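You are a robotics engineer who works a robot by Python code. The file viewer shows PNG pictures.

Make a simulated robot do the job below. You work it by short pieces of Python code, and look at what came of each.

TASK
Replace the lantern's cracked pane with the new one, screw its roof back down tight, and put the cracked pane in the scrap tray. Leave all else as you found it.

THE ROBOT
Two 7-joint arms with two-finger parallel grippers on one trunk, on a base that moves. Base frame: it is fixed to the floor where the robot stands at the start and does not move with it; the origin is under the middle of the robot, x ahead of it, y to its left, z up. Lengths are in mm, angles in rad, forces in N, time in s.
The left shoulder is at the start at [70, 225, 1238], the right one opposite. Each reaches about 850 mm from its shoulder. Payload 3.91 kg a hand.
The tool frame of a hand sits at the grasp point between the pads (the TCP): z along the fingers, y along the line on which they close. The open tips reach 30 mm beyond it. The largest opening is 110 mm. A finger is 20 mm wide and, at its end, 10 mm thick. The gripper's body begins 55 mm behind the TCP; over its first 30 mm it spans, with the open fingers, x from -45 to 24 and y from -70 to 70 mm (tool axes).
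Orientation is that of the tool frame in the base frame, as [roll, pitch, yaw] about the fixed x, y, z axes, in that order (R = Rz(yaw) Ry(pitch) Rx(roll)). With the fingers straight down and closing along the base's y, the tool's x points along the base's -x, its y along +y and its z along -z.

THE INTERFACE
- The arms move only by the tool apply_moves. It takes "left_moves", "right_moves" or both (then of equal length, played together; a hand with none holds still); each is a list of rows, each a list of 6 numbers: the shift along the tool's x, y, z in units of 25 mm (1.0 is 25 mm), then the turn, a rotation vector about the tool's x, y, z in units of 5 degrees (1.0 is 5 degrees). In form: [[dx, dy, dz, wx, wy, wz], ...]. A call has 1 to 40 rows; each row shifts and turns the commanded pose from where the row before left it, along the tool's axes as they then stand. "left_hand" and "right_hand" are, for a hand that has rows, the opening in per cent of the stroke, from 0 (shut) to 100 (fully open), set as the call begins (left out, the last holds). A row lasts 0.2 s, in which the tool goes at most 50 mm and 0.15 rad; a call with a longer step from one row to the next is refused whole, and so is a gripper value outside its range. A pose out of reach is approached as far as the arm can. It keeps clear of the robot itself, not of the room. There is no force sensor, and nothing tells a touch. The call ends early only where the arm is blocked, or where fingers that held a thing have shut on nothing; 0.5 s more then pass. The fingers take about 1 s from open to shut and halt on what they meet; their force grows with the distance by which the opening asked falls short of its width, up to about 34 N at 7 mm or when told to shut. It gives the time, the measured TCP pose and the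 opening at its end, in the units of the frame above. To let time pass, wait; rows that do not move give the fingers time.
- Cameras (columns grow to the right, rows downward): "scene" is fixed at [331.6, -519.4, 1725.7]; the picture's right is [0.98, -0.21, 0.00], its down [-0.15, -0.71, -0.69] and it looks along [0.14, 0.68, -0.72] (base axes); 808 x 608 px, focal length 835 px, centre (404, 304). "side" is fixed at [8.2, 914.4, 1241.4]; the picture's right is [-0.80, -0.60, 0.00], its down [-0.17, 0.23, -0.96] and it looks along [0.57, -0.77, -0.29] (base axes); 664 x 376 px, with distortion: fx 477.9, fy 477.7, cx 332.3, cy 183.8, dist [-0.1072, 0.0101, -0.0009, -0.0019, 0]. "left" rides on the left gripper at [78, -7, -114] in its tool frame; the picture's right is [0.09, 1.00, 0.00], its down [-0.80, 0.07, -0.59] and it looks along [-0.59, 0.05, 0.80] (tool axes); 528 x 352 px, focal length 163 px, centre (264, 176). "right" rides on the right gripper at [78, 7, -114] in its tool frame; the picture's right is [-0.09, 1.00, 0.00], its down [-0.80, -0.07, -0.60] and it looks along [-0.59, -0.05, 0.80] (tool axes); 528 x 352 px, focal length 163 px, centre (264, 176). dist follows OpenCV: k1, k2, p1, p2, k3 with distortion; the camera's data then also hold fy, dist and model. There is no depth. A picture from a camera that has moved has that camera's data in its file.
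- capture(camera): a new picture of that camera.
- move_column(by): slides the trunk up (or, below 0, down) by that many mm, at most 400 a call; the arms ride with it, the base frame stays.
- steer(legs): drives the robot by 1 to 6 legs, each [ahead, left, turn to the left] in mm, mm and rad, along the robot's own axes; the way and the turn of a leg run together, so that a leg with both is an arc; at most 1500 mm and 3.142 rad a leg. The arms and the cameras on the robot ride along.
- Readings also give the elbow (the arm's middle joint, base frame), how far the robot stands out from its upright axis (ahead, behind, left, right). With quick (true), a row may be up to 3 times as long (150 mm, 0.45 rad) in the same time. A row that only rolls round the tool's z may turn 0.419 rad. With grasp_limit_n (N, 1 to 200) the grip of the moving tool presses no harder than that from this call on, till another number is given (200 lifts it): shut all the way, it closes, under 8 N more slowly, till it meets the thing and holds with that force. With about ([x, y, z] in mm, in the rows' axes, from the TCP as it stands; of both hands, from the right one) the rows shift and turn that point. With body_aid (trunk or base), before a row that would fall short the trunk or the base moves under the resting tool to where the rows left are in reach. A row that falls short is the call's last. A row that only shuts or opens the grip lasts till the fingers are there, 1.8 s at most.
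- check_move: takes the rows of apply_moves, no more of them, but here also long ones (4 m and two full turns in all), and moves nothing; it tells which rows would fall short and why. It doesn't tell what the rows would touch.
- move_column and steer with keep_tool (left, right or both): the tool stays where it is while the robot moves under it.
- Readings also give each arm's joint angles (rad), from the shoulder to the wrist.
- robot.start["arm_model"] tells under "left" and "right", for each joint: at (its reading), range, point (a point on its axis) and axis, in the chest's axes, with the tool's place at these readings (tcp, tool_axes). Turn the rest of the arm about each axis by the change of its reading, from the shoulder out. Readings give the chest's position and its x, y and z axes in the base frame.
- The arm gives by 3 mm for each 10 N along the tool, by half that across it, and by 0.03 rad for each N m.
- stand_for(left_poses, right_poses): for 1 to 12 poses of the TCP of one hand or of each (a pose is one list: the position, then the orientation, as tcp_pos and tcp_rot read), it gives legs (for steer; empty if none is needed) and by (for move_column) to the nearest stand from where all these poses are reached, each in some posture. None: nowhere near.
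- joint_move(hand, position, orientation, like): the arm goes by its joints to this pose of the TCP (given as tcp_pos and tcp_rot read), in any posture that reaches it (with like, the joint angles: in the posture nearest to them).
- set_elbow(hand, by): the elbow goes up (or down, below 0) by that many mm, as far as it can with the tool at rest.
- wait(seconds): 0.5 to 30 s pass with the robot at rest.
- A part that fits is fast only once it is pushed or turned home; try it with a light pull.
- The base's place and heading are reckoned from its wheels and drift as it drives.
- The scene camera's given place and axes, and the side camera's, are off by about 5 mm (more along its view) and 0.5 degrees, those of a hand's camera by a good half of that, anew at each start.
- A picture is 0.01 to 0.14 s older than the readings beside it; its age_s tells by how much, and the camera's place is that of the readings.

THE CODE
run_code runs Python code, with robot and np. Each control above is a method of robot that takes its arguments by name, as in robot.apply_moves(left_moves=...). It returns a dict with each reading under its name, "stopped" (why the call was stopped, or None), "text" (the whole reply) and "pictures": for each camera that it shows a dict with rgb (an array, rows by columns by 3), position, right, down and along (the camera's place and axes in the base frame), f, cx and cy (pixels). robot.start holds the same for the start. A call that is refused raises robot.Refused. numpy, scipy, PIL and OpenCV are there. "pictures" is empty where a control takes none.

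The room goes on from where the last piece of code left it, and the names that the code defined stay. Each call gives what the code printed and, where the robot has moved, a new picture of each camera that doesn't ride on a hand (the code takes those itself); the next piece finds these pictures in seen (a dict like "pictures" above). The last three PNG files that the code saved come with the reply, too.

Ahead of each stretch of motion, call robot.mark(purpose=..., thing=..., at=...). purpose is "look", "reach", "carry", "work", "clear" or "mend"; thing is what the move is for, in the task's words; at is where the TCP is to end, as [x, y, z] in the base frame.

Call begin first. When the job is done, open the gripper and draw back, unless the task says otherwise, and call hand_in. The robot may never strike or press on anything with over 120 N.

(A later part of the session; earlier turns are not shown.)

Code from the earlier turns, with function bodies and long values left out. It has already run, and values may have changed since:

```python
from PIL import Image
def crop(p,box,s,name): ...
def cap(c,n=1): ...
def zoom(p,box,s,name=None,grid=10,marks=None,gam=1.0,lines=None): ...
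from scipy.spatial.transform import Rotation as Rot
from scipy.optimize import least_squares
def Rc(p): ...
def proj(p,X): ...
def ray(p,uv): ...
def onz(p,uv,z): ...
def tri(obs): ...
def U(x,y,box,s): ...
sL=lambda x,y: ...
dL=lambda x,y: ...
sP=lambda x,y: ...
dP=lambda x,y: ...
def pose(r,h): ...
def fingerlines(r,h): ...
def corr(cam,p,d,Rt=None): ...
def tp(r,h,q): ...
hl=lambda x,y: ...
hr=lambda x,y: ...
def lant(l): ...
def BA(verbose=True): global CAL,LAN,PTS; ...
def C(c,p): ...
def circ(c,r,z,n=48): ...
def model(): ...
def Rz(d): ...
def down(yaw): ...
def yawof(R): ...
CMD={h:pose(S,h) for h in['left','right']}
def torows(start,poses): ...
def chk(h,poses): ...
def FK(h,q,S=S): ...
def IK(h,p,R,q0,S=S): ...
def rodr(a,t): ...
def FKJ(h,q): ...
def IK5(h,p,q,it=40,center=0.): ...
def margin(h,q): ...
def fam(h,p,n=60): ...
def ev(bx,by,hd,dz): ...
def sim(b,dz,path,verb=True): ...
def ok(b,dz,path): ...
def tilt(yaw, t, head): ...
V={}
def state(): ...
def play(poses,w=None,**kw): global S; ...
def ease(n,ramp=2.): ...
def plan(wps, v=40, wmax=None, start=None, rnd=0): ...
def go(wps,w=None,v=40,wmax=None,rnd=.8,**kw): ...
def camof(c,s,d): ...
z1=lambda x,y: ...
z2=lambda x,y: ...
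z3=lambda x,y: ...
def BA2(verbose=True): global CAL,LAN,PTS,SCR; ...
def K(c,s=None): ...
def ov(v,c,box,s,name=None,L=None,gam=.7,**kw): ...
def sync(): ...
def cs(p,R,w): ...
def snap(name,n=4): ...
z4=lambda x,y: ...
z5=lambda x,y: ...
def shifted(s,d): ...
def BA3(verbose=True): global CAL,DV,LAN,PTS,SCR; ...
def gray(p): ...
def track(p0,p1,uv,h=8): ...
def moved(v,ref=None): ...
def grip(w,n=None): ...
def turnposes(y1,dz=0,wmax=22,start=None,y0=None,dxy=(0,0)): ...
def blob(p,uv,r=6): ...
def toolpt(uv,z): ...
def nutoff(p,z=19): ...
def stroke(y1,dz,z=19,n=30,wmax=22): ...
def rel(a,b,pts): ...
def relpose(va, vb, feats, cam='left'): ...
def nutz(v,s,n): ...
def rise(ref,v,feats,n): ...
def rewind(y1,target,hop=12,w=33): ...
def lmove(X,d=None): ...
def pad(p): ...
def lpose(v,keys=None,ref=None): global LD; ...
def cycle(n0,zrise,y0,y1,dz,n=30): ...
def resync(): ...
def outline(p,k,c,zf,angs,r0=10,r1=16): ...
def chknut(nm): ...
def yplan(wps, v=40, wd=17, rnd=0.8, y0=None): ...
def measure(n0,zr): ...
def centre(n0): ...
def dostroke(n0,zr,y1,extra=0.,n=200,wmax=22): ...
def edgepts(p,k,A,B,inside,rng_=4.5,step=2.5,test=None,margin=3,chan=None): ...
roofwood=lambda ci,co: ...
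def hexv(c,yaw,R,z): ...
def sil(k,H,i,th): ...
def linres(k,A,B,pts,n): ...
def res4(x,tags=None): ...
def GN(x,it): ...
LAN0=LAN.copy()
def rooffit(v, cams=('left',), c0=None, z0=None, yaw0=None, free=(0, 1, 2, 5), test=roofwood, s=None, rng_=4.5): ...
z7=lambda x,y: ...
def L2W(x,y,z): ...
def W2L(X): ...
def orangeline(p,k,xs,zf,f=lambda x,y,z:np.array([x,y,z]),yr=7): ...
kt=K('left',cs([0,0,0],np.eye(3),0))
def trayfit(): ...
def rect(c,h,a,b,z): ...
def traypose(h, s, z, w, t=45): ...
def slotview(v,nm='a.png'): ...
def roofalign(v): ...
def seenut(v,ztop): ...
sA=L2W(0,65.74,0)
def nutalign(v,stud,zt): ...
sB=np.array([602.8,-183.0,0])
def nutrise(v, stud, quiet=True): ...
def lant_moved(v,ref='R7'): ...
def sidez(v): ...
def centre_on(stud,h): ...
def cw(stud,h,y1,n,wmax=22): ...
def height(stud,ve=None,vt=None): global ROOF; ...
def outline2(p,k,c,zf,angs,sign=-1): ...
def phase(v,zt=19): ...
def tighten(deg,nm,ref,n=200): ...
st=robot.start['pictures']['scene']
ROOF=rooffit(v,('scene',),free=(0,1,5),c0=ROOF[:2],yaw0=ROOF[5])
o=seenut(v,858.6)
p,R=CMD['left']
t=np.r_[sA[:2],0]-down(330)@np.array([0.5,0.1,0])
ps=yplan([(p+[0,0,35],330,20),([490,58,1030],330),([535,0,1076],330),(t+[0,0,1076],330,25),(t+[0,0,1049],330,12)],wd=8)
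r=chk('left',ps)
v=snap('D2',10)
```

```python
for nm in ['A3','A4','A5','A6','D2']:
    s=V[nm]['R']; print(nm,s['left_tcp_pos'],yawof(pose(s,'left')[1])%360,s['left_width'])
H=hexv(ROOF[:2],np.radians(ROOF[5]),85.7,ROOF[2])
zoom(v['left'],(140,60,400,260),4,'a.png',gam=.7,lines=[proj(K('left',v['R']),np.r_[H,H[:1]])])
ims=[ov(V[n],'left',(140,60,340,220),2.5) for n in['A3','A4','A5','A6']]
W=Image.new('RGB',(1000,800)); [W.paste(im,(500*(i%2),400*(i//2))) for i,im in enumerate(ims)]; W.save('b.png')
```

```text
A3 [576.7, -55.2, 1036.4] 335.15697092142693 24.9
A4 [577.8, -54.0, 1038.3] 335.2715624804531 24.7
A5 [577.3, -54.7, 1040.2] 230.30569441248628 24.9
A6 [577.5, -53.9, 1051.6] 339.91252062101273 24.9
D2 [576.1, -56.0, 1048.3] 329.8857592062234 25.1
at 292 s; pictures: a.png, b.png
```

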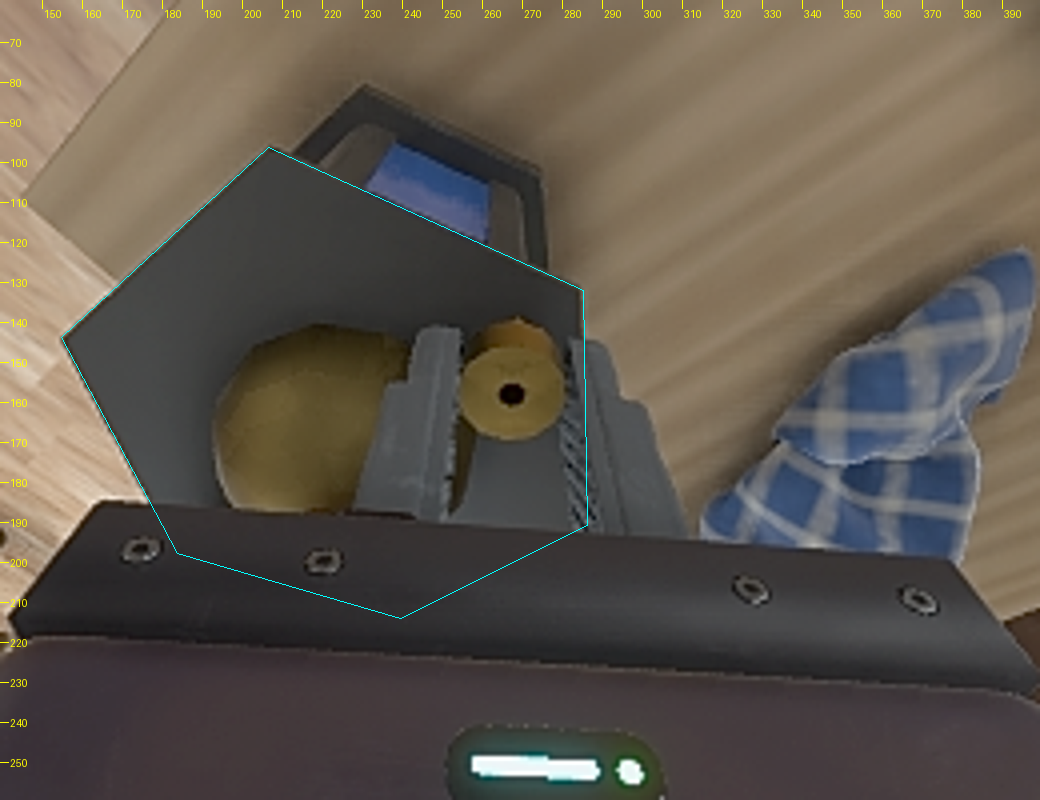

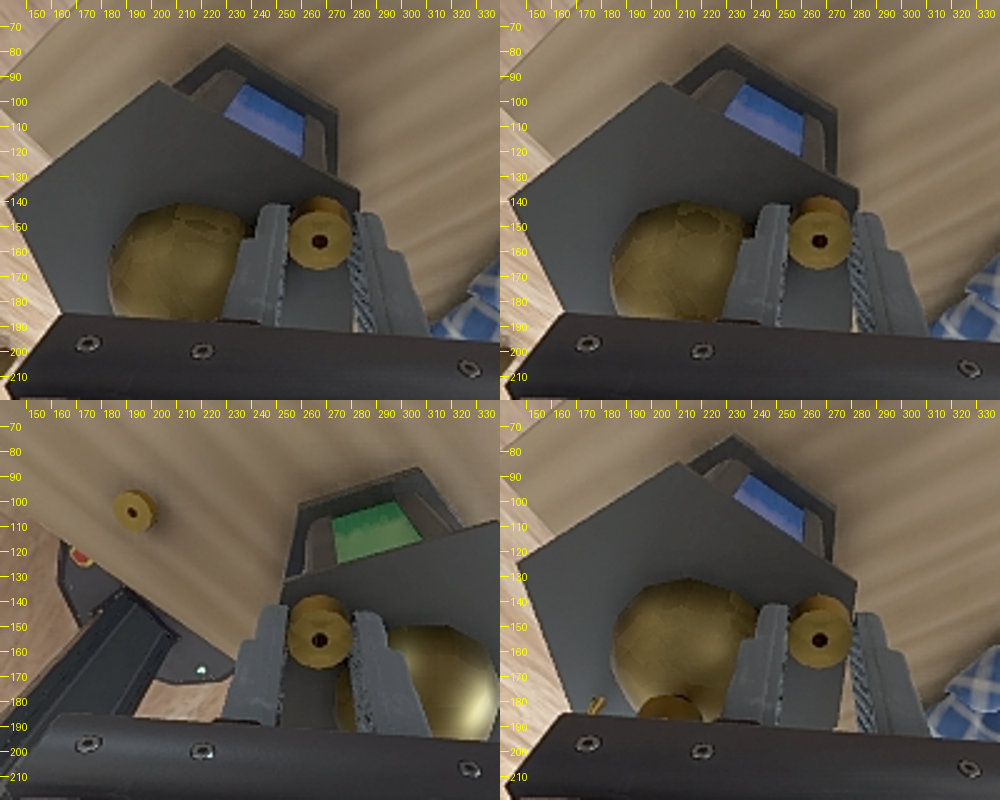

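```python
roofany=lambda ci,co: ci.max()<70 and abs(ci[0]-ci[2])<16 and ((co[0]-co[2]>22 and co[0]>co[1]>co[2] and co[2]>.45*co[0] and co.mean()>ci.mean()+20) or (co[2]>co[1]+25) or (co[1]>co[0]+25))
def rooffit2(v,x0,free=(0,1,2,5),c='left',show=None):
    x=np.array(x0,float); free=list(free); k=K(c,v['R'])
    def HH(x,dz=0): return (hexv([0,0],np.radians(x[5]),85.7,dz))@Rot.from_rotvec(np.radians([x[3],x[4],0])).as_matrix().T+x[:3]
    for it in range(2):
        Es=[]; H=HH(x)
        for i in range(6):
            dz=sil(k,H,i,4.1); G=HH(x,dz); pts,n=edgepts(v[c],k,G[i],G[i+1],x[:3],test=roofany,step=1,rng_=3 if it==0 else 2,margin=2.5)
            if len(pts)>3: Es.append((k,i,dz,pts,n))
        def f(y):
            z=x.copy(); z[free]=y; return np.concatenate([linres(k,*HH(z,dz)[i:i+2],pts,n)*min(1,(12/len(pts))**.5) for k,i,dz,pts,n in Es]+[(z-x0)[free]*.02])
        so=least_squares(f,x[free],loss='cauchy',f_scale=1. if it==0 else .3); x[free]=so.x
    print('roof2',x,[(e[1],len(e[3]),e[2],round(float(np.median(linres(k,*HH(x,e[2])[e[1]:e[1]+2],e[3],e[4]))),2)) for e in Es]); return x
def align2(v,stud,zt,xs=None):
    xs=ROOF if xs is None else xs; xl=rooffit2(v,xs)
    uv=blob(v['left'],blob(v['left'],(267.5,156.5),7)); o=toolpt(uv,zt); n=tp(v['R'],'left',o+[0,0,19.1])
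    n=xs[:3]+Rz(xs[5]-xl[5])@(n-xl[:3]); e=n-np.r_[stud[:2],LAN0[3]]; print('blob',uv,'in tool',o,'nut bottom from stud axis / over roof',e); return e
def rad(w,zt):
    p={'rgb':w['left']['rgb'][:200,:320]}; uv=blob(p,blob(p,(267.5,156.5),7)); c=toolpt(uv,zt)
    r1=outline2(p,kt,c,zt,np.radians(np.arange(120,240,1.5))); r2=outline2(p,kt,c,zt+14.5,np.radians(np.arange(-45,45,1.5)))
    return np.mean(r1),np.mean(r2)
for nm in ['A3','A4','A5','A6']:
    w=V[nm]; xs=rooffit(w,('scene',),free=(0,1,5),c0=ROOF[:2],yaw0=ROOF[5]); align2(w,sA,19.3,xs); print(nm,rad(w,19.3))
for zt in(14.4,16): align2(V['D2'],sA,zt); print(rad(V['D2'],zt))
print('B:',[rad(V[n],19.1) for n in['C4','C5','C6','C7']])
print('stud tip from scene',onz(K('scene'),(546.0,429.6),1009.2), 'start nut A',onz(K('scene'),blob(st,blob(st,(546,426),5),5),1015.3),'start B',onz(K('scene'),blob(st,blob(st,(616,534),6),6),1015.3),'B now',onz(K('scene'),(618.24,533.5),1015.3))
```

```text
roof ('scene',) [ 589.84 -118.84  996.17    0.      0.     11.39] edges [(0, 20), (1, 9), (3, 21), (4, 26), (5, 15)] res 0.06
roof2 [ 589.4  -119.53  996.23    0.      0.     11.38] [(0, 42, -4.1, 0.02), (1, 72, 0, 0.01), (2, 51, 0, -0.01), (5, 5, 0, 0.01)]
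blob [267.5  156.24] in tool [ 0.19  0.2  19.3 ] nut bottom from stud axis / over roof [ 0.4  -0.03  1.77]
A3 (np.float64(12.902785870437743), np.float64(11.988695132510541))
roof ('scene',) [ 589.87 -118.69  996.17    0.      0.     11.5 ] edges [(0, 20), (1, 8), (3, 21), (4, 26), (5, 16)] res 0.06
roof2 [ 591.1  -118.66  995.6     0.      0.     11.51] [(0, 42, -4.1, -0.05), (1, 71, 0, 0.04), (2, 50, 0, -0.04), (5, 4, 0, 0.13)]
blob [267.41 156.04] in tool [ 0.4   0.09 19.3 ] nut bottom from stud axis / over roof [-0.43  0.48  4.3 ]
A4 (np.float64(12.856195678922683), np.float64(12.011807013413831))
roof ('scene',) [ 589.88 -118.68  996.17    0.      0.     11.5 ] edges [(0, 19), (1, 8), (3, 21), (4, 26), (5, 15)] res 0.06
roof2 [ 590.83 -118.64  996.86    0.      0.     11.69] [(0, 8, -4.1, 0.05), (3, 41, 0, -0.05), (4, 62, 0, 0.05), (5, 38, -4.1, -0.05)]
blob [267.51 155.68] in tool [ 0.8   0.14 19.3 ] nut bottom from stud axis / over roof [0.26 0.06 4.93]
A5 (np.float64(12.804941607741913), np.float64(12.178665052790627))
roof ('scene',) [ 589.82 -118.65  996.17    0.      0.     11.45] edges [(0, 21), (1, 8), (3, 21), (4, 26), (5, 18)] res 0.06
roof2 [ 590.36 -118.74  995.97    0.      0.     11.47] [(0, 42, -4.1, -0.04), (1, 71, 0, 0.03), (2, 60, 0, -0.03), (5, 29, 0, 0.04)]
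blob [267.5  155.67] in tool [ 0.81  0.13 19.3 ] nut bottom from stud axis / over roof [-0.46  0.98 17.23]
A6 (np.float64(12.863215299024523), np.float64(12.092214273740527))
roof2 [ 589.84 -118.12  996.6     0.      0.     10.52] [(0, 38, -4.1, -0.03), (1, 66, 0, 0.04), (2, 44, 0, -0.02), (5, 9, 0, 0.01)]
blob [267.51 158.17] in tool [ 0.91  0.05 14.4 ] nut bottom from stud axis / over roof [-1.74 -0.72 18.2 ]
(np.float64(12.804299919707557), np.float64(11.986333714596062))
roof2 [ 589.84 -118.12  996.6     0.      0.     10.52] [(0, 38, -4.1, -0.03), (1, 66, 0, 0.04), (2, 44, 0, -0.02), (5, 9, 0, 0.01)]
blob [267.51 158.17] in tool [-0.02  0.18 16.  ] nut bottom from stud axis / over roof [-0.87 -1.08 16.6 ]
(np.float64(12.956161544963503), np.float64(12.191042047467961))
B: [(np.float64(12.663012897657334), np.float64(12.066704811563387)), (np.float64(12.684590820623042), np.float64(11.9715716042347)), (np.float64(12.694991658700767), np.float64(12.101972217650033)), (np.float64(12.727204832879867), np.float64(12.107610973932397))]
stud tip from scene [ 576.83  -53.94 1009.2 ] start nut A [ 576.84  -53.85 1015.3 ] start B [ 600.63 -183.38 1015.3 ] B now [ 602.91 -183.37 1015.3 ]
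at 292 s; pictures: none, as the robot has not moved
```

```python
p,R=CMD['left']
play([(p+[1.3,1.0,-3],R)]*2)
v=snap('D3',10); e=align2(v,sA,14.8)
```

```text
t 292.4 pos [ 577.8  -52.2 1045.1] yaw 329.89 zaxis [-0.12 -0.1 ] w 25.1 | err [-0.72  1.42 -0.9 ] [-0.1   0.12 -0.11] q [ 1.61  0.37 -1.94  1.61 -1.21  0.02  2.28] 
roof2 [ 589.62 -115.65  996.06    0.      0.     10.5 ] [(0, 40, -4.1, -0.02), (1, 67, 0, 0.01), (2, 44, 0, 0.0), (5, 9, 0, 0.01)]
blob [267.51 158.17] in tool [ 0.68  0.09 14.8 ] nut bottom from stud axis / over roof [ 0.38  0.53 15.14]
at 292 s; pictures: scene, side
```

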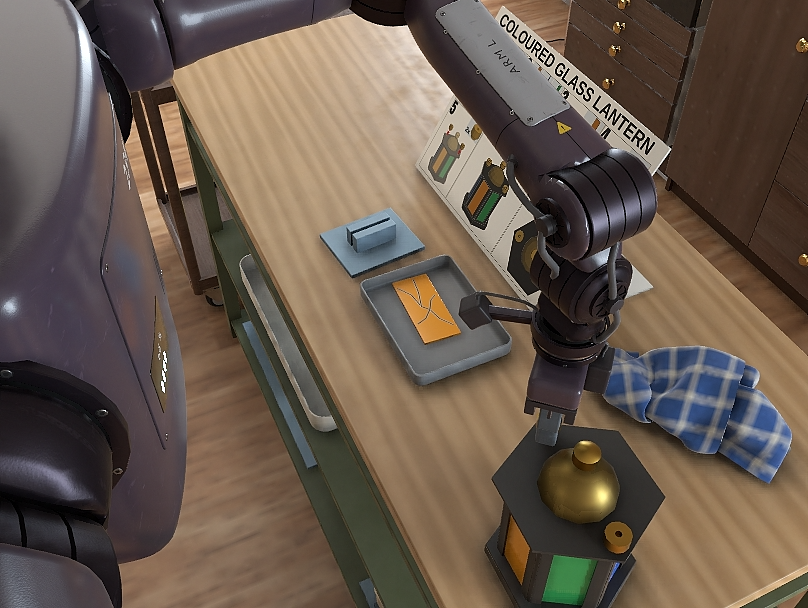

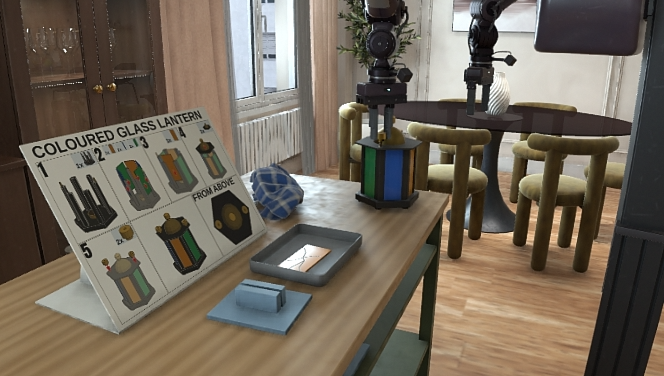

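```python
p,R=CMD['left']
play([(p+[-.3,-.35,-2],R),(p+[-.3,-.35,-4.5],R),(p+[-.3,-.35,-6],R)])
v=snap('D4',10); e=align2(v,sA,14.8); lant_moved(v)
for n in['C7','C8','C9','C10']:
    w=V[n]; print(n,w['R']['left_tcp_pos'],w['S']['left_tcp_pos'],yawof(pose(w['R'],'left')[1])%360); align2(w,sB,19.1,rooffit(w,('scene',),free=(0,1,5),c0=ROOF[:2],yaw0=11))
```

```text
t 293.3 pos [ 578.   -54.2 1039.4] yaw 329.89 zaxis [-0.12 -0.1 ] w 25.1 | err [-0.22 -0.23 -0.6 ] [-0.1   0.12 -0.11] q [ 1.59  0.36 -1.94  1.6  -1.2   0.01  2.27] 
roof2 [ 589.89 -117.65  996.23    0.      0.     10.49] [(0, 43, -4.1, -0.05), (1, 68, 0, 0.03), (2, 41, 0, -0.03), (5, 7, 0, -0.02)]
blob [268.   158.14] in tool [ 0.76  0.54 14.8 ] nut bottom from stud axis / over roof [0.46 0.95 9.27]
lantern px [-0.02  0.01 -0.22  0.02]
C7 [603.2, -183.2, 1043.7] [ 602.58 -183.   1043.8 ] 330.2295338833018
roof ('scene',) [ 590.65 -118.06  996.17    0.      0.     11.31] edges [(0, 20), (1, 9), (3, 7)] res 0.06
roof2 [ 590.98 -118.34  996.73    0.      0.     11.5 ] [(0, 53, 0, -0.01), (1, 83, 0, -0.03), (2, 76, 0, 0.04), (3, 10, 0, 0.07), (4, 57, 0, -0.1), (5, 80, 0, 0.05)]
blob [267.49 156.94] in tool [-0.47  0.25 19.1 ] nut bottom from stud axis / over roof [0.36 0.06 8.77]
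C8 [603.5, -182.8, 1037.1] [ 602.43 -183.   1038.  ] 330.1149423242757
roof ('scene',) [ 591.52 -116.13  996.17    0.      0.     13.37] edges [(0, 21), (1, 8), (3, 6), (5, 13)] res 0.59
roof2 [ 591.28 -117.58  996.06    0.      0.     11.41] [(0, 50, 0, 0.0), (1, 83, 0, -0.0), (2, 76, 0, 0.0), (3, 11, 0, 0.01), (4, 52, 0, -0.02), (5, 82, 0, -0.0)]
blob [267.53 156.98] in tool [-0.51  0.29 19.1 ] nut bottom from stud axis / over roof [3.72 2.16 2.84]
C9 [602.7, -183.0, 1036.3] [ 602.8 -183.  1036.9] 39.68263597246139
roof ('scene',) [ 590.71 -118.09  996.17    0.      0.     11.42] edges [(0, 22), (1, 8), (5, 17)] res 0.04
roof2 [ 590.38 -117.72  995.95    0.      0.     11.43] [(0, 52, 0, -0.0), (1, 70, 0, 0.0), (2, 37, -4.1, 0.0)]
blob [267.52 157.03] in tool [-0.56  0.29 19.1 ] nut bottom from stud axis / over roof [0.51 0.16 2.15]
C10 [602.3, -183.5, 1035.6] [ 602.8 -183.  1036.3] 330.0003507652495
roof ('scene',) [ 590.27 -116.77  996.17    0.      0.     11.66] edges [(0, 19), (1, 9), (5, 15)] res 0.37
roof2 [ 591.   -117.32  996.23    0.      0.     10.59] [(0, 52, 0, -0.0), (1, 83, 0, -0.01), (2, 78, 0, -0.0), (3, 5, 0, 0.14), (4, 51, 0, -0.07), (5, 77, 0, 0.03)]
blob [268.55 158.81] in tool [-2.45  1.5  19.1 ] nut bottom from stud axis / over roof [2.8  0.33 1.17]
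at 293 s; pictures: scene, side
```

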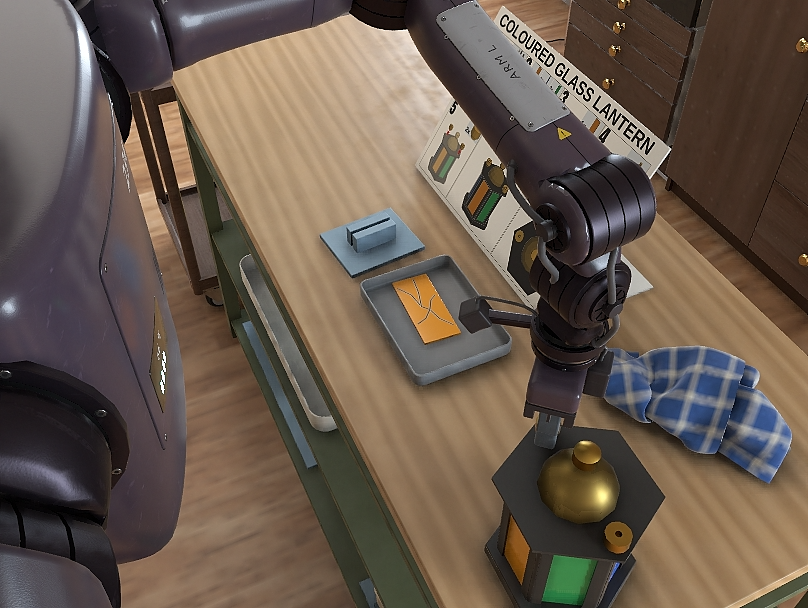

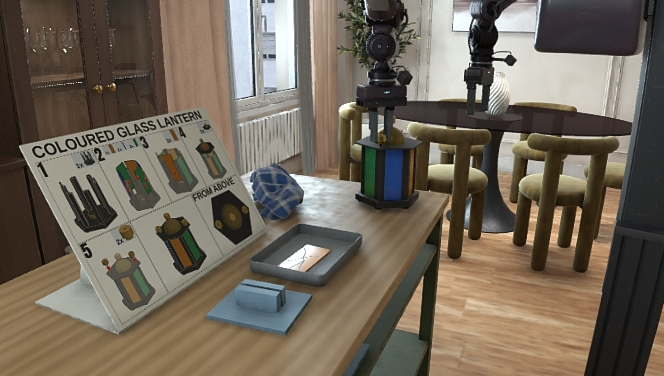

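```python
ims=[ov(V[n],'left',(235,130,300,195),8) for n in['D3','D4']]+[ov(V[n],'side',(365,115,405,155),13) for n in['D3','D4']]
W=Image.new('RGB',(1040,1040)); [W.paste(im,(520*(i%2),520*(i//2))) for i,im in enumerate(ims)]; W.save('b.png')
for uv,h in(((267,158),5),((267,158),10),((246,160),6),((288,160),6),((250,175),6),((284,178),6)):
    print(uv,h,track(V['D3']['left'],V['D4']['left'],uv,h))
d=V['D4']['left']['rgb'].astype(float)-V['D3']['left']['rgb']
zoom({'rgb':np.clip(128+4*d,0,255).astype(np.uint8)},(215,120,320,205),9,'a.png')
```

```text
(267, 158) 5 [ 0.24 -0.02  0.97]
(267, 158) 10 [ 0.19 -0.05  0.98]
(246, 160) 6 [-0.04 -0.04  0.99]
(288, 160) 6 [-0.02 -0.09  0.99]
(250, 175) 6 [0.04 0.09 0.99]
(284, 178) 6 [ 0.01 -0.    0.98]
at 293 s; pictures: b.png, a.png
```

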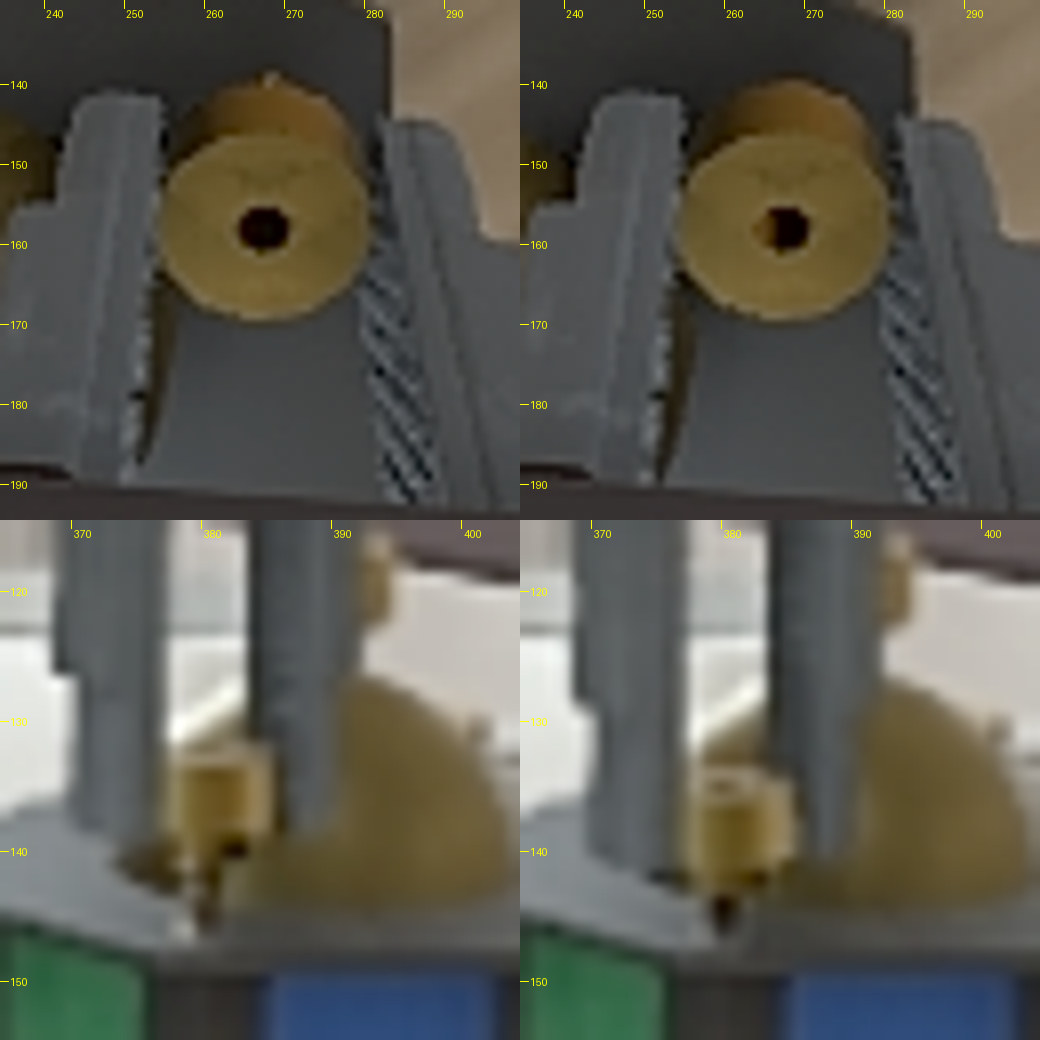

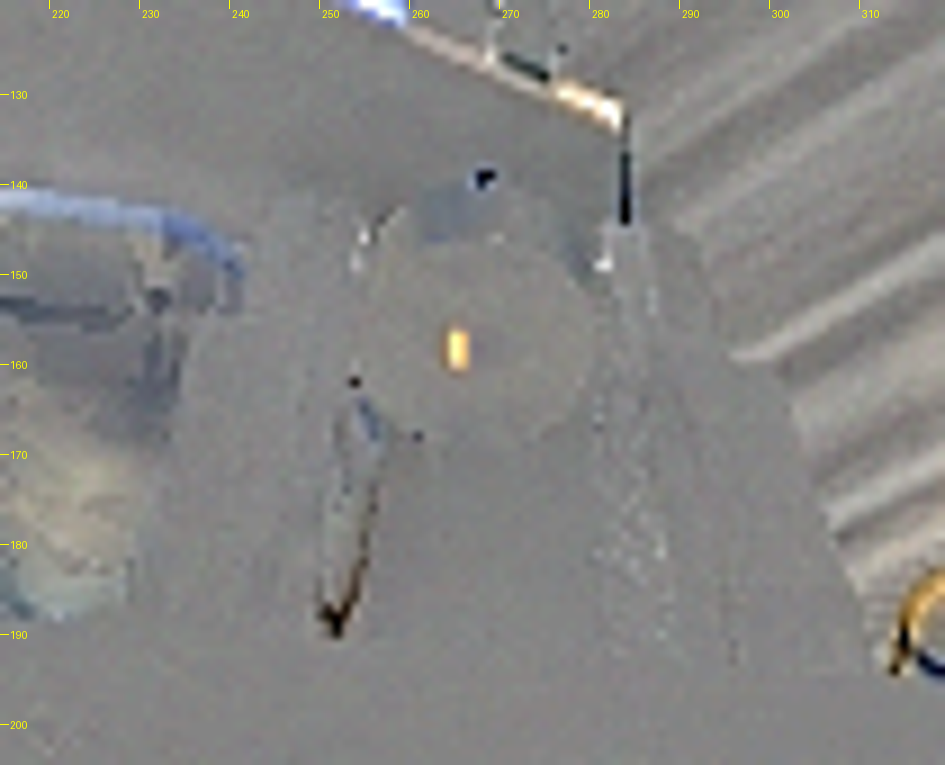

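```python
p,R=CMD['left']
play([(p+[-.1,-.3,-2.5],R),(p+[-.1,-.3,-5],R),(p+[-.1,-.3,-6.2],R)])
v=snap('D5',10); e=align2(v,sA,14.8); lant_moved(v)
d=V['D5']['left']['rgb'].astype(float)-V['D3']['left']['rgb']
zoom({'rgb':np.clip(128+4*d,0,255).astype(np.uint8)},(215,120,320,205),9,'a.png')
```

```text
t 294.1 pos [ 577.7  -53.1 1034.2] yaw 329.89 zaxis [-0.07 -0.  ] w 25.1 | err [-0.42  1.17  0.4 ] [-0.    0.07 -0.11] q [ 1.58  0.36 -1.95  1.59 -1.2   0.    2.27] 
roof2 [ 590.14 -116.48  995.64    0.      0.     10.44] [(0, 41, -4.1, -0.02), (1, 69, 0, 0.02), (2, 39, 0, -0.0), (5, 4, 0, 0.02)]
blob [267.45 158.12] in tool [ 0.73  0.03 14.8 ] nut bottom from stud axis / over roof [-0.36  0.47  4.67]
lantern px [-0.06 -0.22 -0.23 -0.25]
at 294 s; pictures: scene, side, a.png
```

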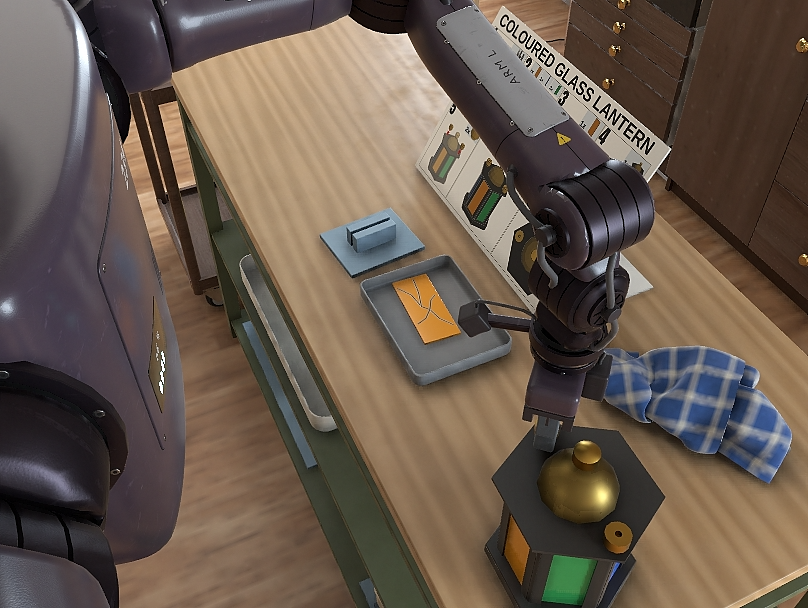

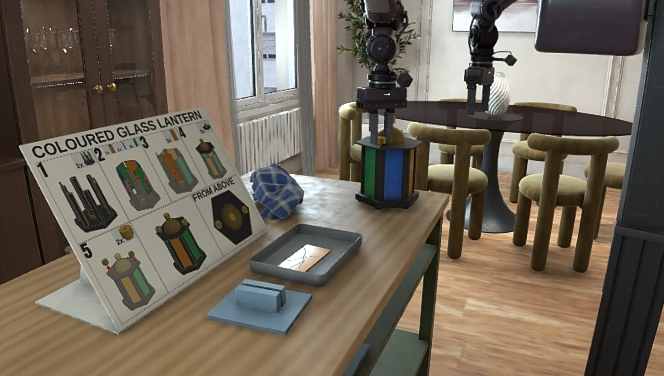

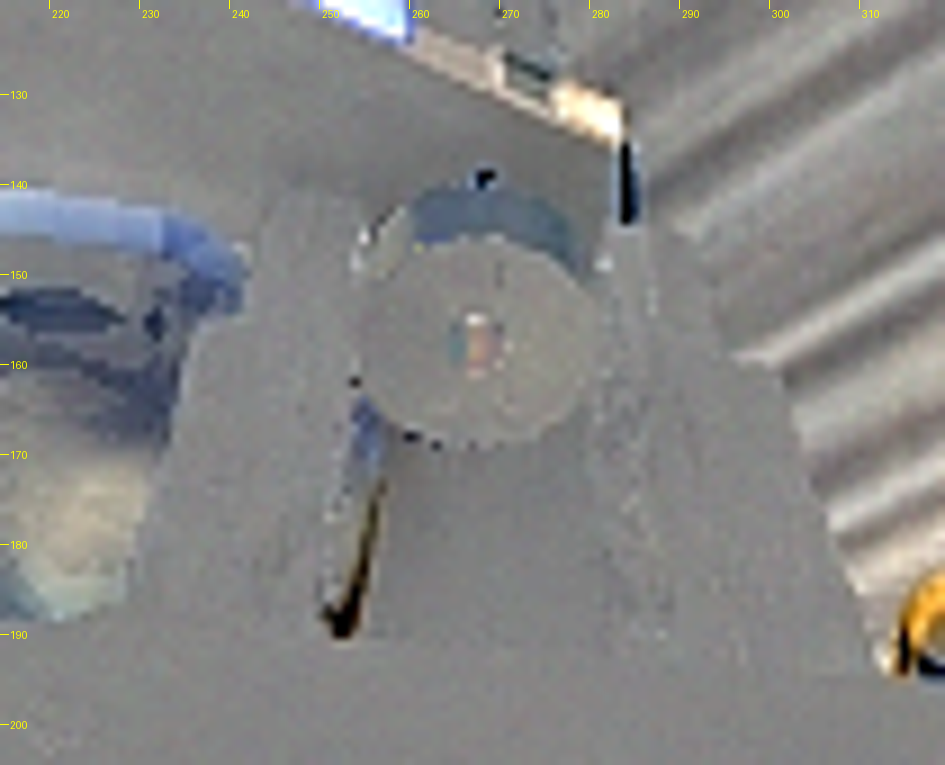

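```python
p,R=CMD['left']; o=np.array([.7,.05,0]); c0=p+R@o
sA=np.array([576.9,-54.0,0])
robot.mark(purpose='work',thing='second thumb nut',at=[576.9,-54,1033])
ps=[(q-Q@o,Q) for q,Q in turnposes(58,-1.0,wmax=18,start=(c0,R),dxy=(sA-c0)[:2]*.7)]
play(ps)
v=snap('D6',8); V['end']=v; lant_moved(v)
def holeA(v):
    uv=blob(v['scene'],blob(v['scene'],(547,425),5),5); h=(uvA0[1]-uv[1])/.58; print('hole',uv,'h %.2f'%h); return h
uvA0=blob(st,blob(st,(546,426),5),5); print(uvA0)
holeA(v); align2(v,sA,14.8)
ov(v,'scene',(505,380,590,460),10,'b.png')
ov(v,'left',(200,90,330,220),6,'a.png')
```

```text
t 297.8 pos [ 576.5  -52.  1033. ] yaw 57.96 zaxis [0.06 0.16] w 25.1 | err [-1.01  1.4   0.2 ] [ 0.16 -0.06 -0.04] q [ 1.83  0.23 -2.29  1.65 -0.89  0.2  -2.31] 
lantern px [-0.02 -0.27 -0.22 -0.26]
[546.68 426.06]
hole [547.45 423.85] h 3.82
roof2 [ 589.02 -115.67  995.74    0.      0.     10.51] [(0, 71, 0, 0.01), (1, 82, 0, 0.0), (3, 78, 0, 0.0), (4, 91, 0, 0.0), (5, 26, 0, 0.01)]
blob [267.47 158.28] in tool [ 0.56  0.06 14.8 ] nut bottom from stud axis / over roof [-0.07 -0.24  3.36]
at 298 s; pictures: scene, side, b.png, a.png
```

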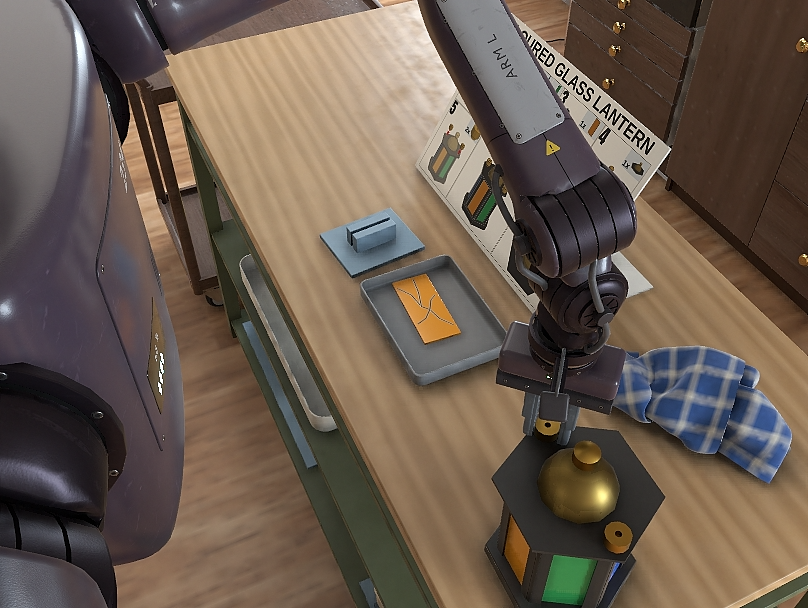

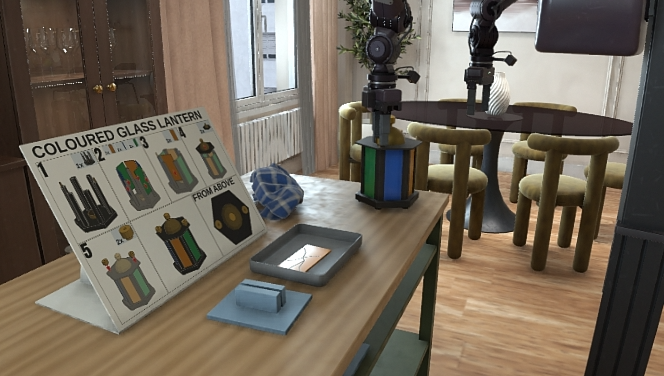

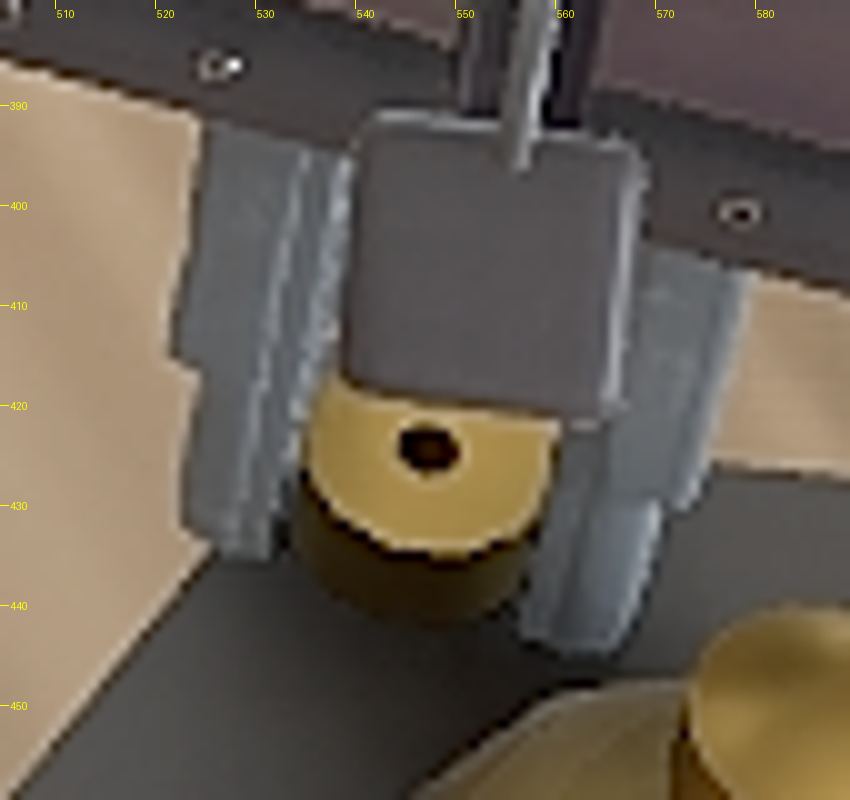

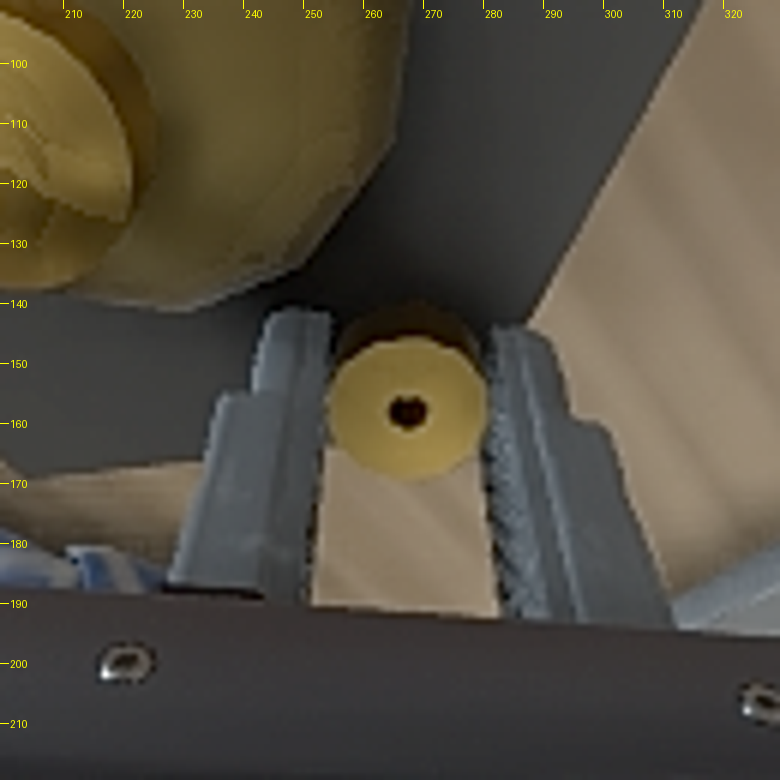

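```python
def hA(v):
    t=track(pad(V['R7']['scene']),pad(v['scene']),(485,547),6)[:2]
    uv=blob(v['scene'],blob(v['scene'],(547,425),5),5); h=(uvA0[1]+t[1]-uv[1])/.58; print('hole',uv,'h %.2f'%h); return h
h=3.3; sA=np.array([577.0,-53.9,0])
rewind(322,[*sA[:2],1015.3+h+19.5],hop=16,w=32)
v=centre_on(sA,h); lant_moved(v)
h=cw(sA,h,58,20); print(h); hA(V['end']); print('W',track(V['D6']['scene'],V['end']['scene'],(491,478),6))
```

```text
t 301.8 pos [ 575.6  -53.4 1037.6] yaw 321.81 zaxis [-0.16  0.17] w 31.7 | err [-1.4  0.5 -0.5] [ 0.17  0.16 -0.19] q [ 1.52  0.38 -1.85  1.59 -1.28 -0.05  2.1 ] 
nut [267.48 157.13] [-0.63  0.26 19.  ]
lantern px [-0.03 -0.23 -0.25 -0.34]
t 305.6 pos [ 576.3  -54.  1036.6] yaw 57.73 zaxis [ 0.24 -0.01] w 24.4 | err [-0.7  -0.1  -0.77] [-0.01 -0.24 -0.27] q [ 1.83  0.23 -2.29  1.67 -0.89  0.19 -2.31] 
lantern px [-0.01 -0.23 -0.24 -0.32]
2.5666666666666664
hole [547.23 424.95] h 1.51
W [-0.01  0.01  1.  ]
at 306 s; pictures: scene, side
```

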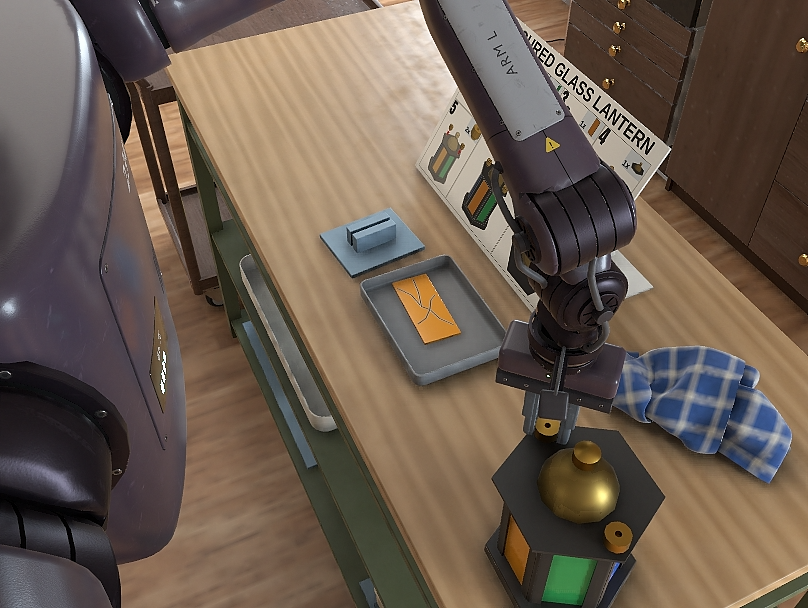

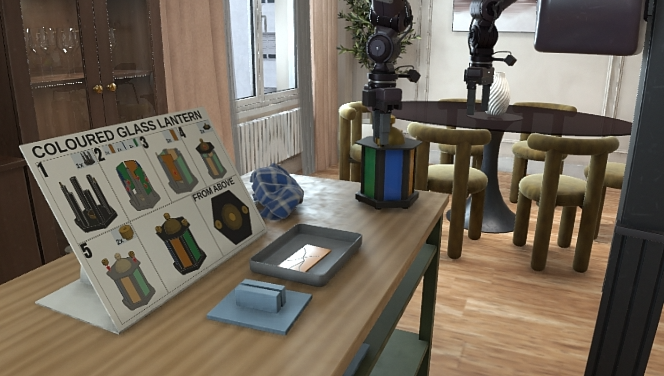

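```python
V['Aend2']=V['end']
rewind(322,[*sA[:2],1015.3+h+19.5],hop=12,w=32)
v=centre_on(sA,h); lant_moved(v)
h=cw(sA,h,58,20); print(h); hA(V['end']); print('W',track(V['D6']['scene'],V['end']['scene'],(491,478),6))
V['Aend3']=V['end']
def rise2(v,stud):
    xl=rooffit2(v,ROOF); st_=xl[:3]+Rz(xl[5]-ROOF[5])@(np.r_[stud[:2],LAN0[3]]-ROOF[:3]); k=K('left',v['R'])
    uv=blob(v['left'],blob(v['left'],(267.5,156.5),7)); so=least_squares(lambda z:proj(k,st_+[0,0,19.14+z[0]])-uv,[0]); print('rise',so.x,so.fun); return so.x[0]
for n in['D6','Aend2','tmp','Aend3']: rise2(V[n],np.array([576.85,-54.15]))
ims=[ov(V[n],'scene',(525,405,570,450),8) for n in['D6','Aend2','Aend3']]
W=Image.new('RGB',(1080,360)); [W.paste(im,(360*i,0)) for i,im in enumerate(ims)]; W.save('b.png')
```

```text
t 309.5 pos [ 578.8  -53.3 1034.4] yaw 321.81 zaxis [-0.3 -0.1] w 32.3 | err [ 1.8   0.6  -2.97] [-0.1   0.3  -0.19] q [ 1.5   0.39 -1.83  1.57 -1.28 -0.07  2.08] 
nut [266.28 156.81] [ 1.04 -1.1  16.53]
lantern px [-0.   -0.22 -0.25 -0.33]
t 313.5 pos [ 577.4  -53.1 1034.6] yaw 57.79 zaxis [0.06 0.03] w 24.2 | err [ 0.4   0.8  -2.03] [ 0.03 -0.06 -0.21] q [ 1.83  0.23 -2.29  1.66 -0.9   0.19 -2.31] 
lantern px [-0.03 -0.26 -0.31 -0.35]
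1.833333333333333
hole [547.18 425.19] h 1.07
W [-0.06 -0.03  1.  ]
roof2 [ 589.02 -115.67  995.74    0.      0.     10.51] [(0, 71, 0, 0.01), (1, 82, 0, 0.0), (3, 78, 0, 0.0), (4, 91, 0, 0.0), (5, 26, 0, 0.01)]
rise [3.07] [ 0.02 -0.  ]
roof2 [ 589.15 -117.29  997.11    0.      0.     10.44] [(0, 70, 0, -0.01), (1, 83, 0, -0.01), (3, 76, 0, 0.0), (4, 90, 0, -0.01), (5, 26, 0, 0.01)]
rise [2.09] [-0.07  0.  ]
roof2 [ 589.98 -117.07  996.05    0.      0.     10.47] [(0, 42, -4.1, -0.03), (1, 64, 0, 0.04), (2, 24, 0, -0.01), (5, 8, 0, 0.07)]
rise [2.59] [-0.09  0.  ]
roof2 [ 590.18 -116.36  996.7     0.      0.     10.44] [(0, 69, 0, 0.01), (1, 83, 0, -0.0), (3, 77, 0, 0.01), (4, 91, 0, 0.0), (5, 26, 0, -0.02)]
rise [1.39] [-0.02  0.  ]
at 314 s; pictures: scene, side, b.png
```

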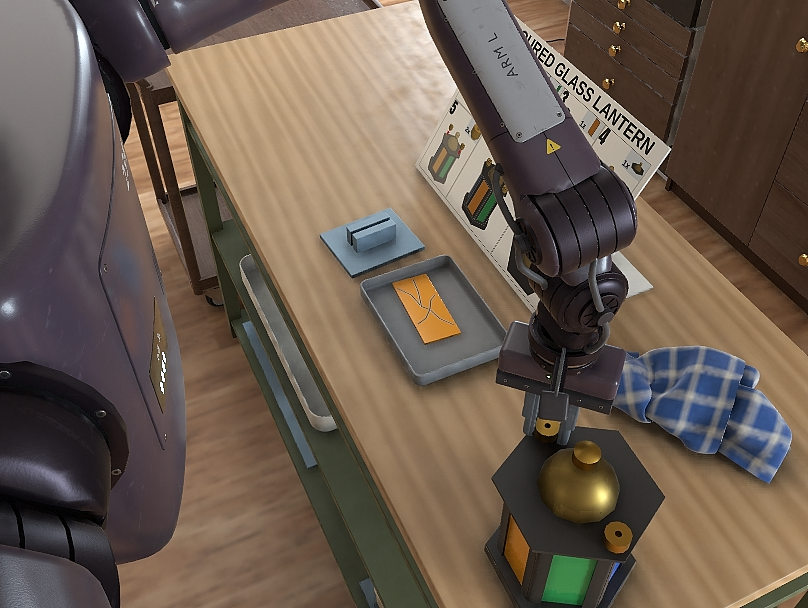

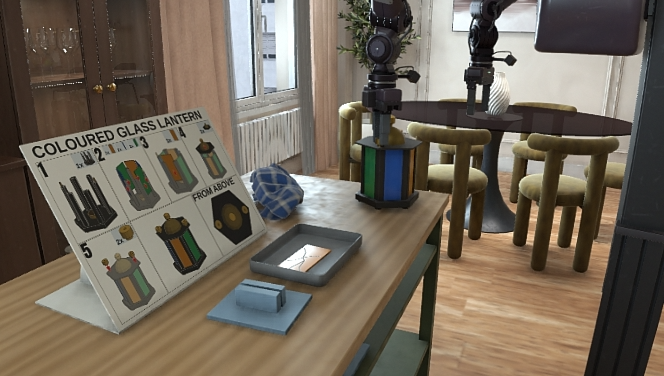

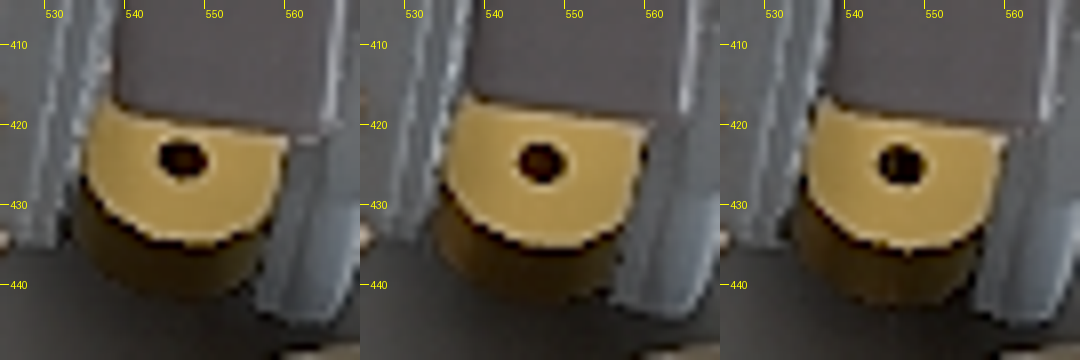

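```python
h=1.6
rewind(322,[*sA[:2],1015.3+h+19.5],hop=12,w=32)
v=centre_on(sA,h); lant_moved(v); rise2(v,np.array([576.85,-54.15])); print(phase(V['Aend3'])); print(phase(v))
h=cw(sA,h,58,9); print(h); hA(V['end']); print('W',track(V['D6']['scene'],V['end']['scene'],(491,478),6))
V['Aend4']=V['end']; rise2(V['end'],np.array([576.85,-54.15])); print(phase(V['end']))
```

```text
t 317.6 pos [ 579.4  -53.8 1034.3] yaw 321.64 zaxis [0.06 0.07] w 32.3 | err [ 2.4  0.1 -2.1] [ 0.07 -0.06 -0.36] q [ 1.5   0.39 -1.83  1.58 -1.29 -0.07  2.08] 
nut [266.37 157.15] [ 0.18 -0.91 17.4 ]
lantern px [-0.01 -0.27 -0.33 -0.35]
roof2 [ 591.62 -118.03  995.32    0.      0.     10.31] [(0, 42, -4.1, -0.05), (1, 63, 0, 0.05), (2, 23, 0, -0.04), (5, 8, 0, 0.01)]
rise [1.79] [ 0.01 -0.  ]
yaw 57.8 w 24.2 | amp 0.30 tool  17.4 world  10.4 | amp 0.22 tool   9.6 world  18.1
yaw 321.6 w 32.3 | amp 0.07 tool   6.5 world  15.1 | amp 0.25 tool   7.6 world  14.0
t 321.9 pos [ 576.9  -54.7 1033.2] yaw 57.62 zaxis [-0.14 -0.05] w 25.2 | err [-0.1  -0.8  -2.47] [-0.05  0.14 -0.38] q [ 1.83  0.23 -2.29  1.66 -0.89  0.2  -2.31] 
lantern px [-0.03 -0.25 -0.3  -0.32]
0.8666666666666668
hole [546.97 425.72] h 0.16
W [-0.05 -0.03  1.  ]
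roof2 [ 589.45 -117.78  996.23    0.      0.     10.3 ] [(0, 69, 0, 0.02), (1, 84, 0, -0.02), (3, 77, 0, -0.0), (4, 91, 0, 0.0), (5, 25, 0, -0.04)]
rise [0.98] [ 0.13 -0.  ]
yaw 57.6 w 25.2 | amp 0.27 tool  19.3 world   8.3 | amp 0.22 tool   5.5 world  22.2
at 322 s; pictures: scene, side
```

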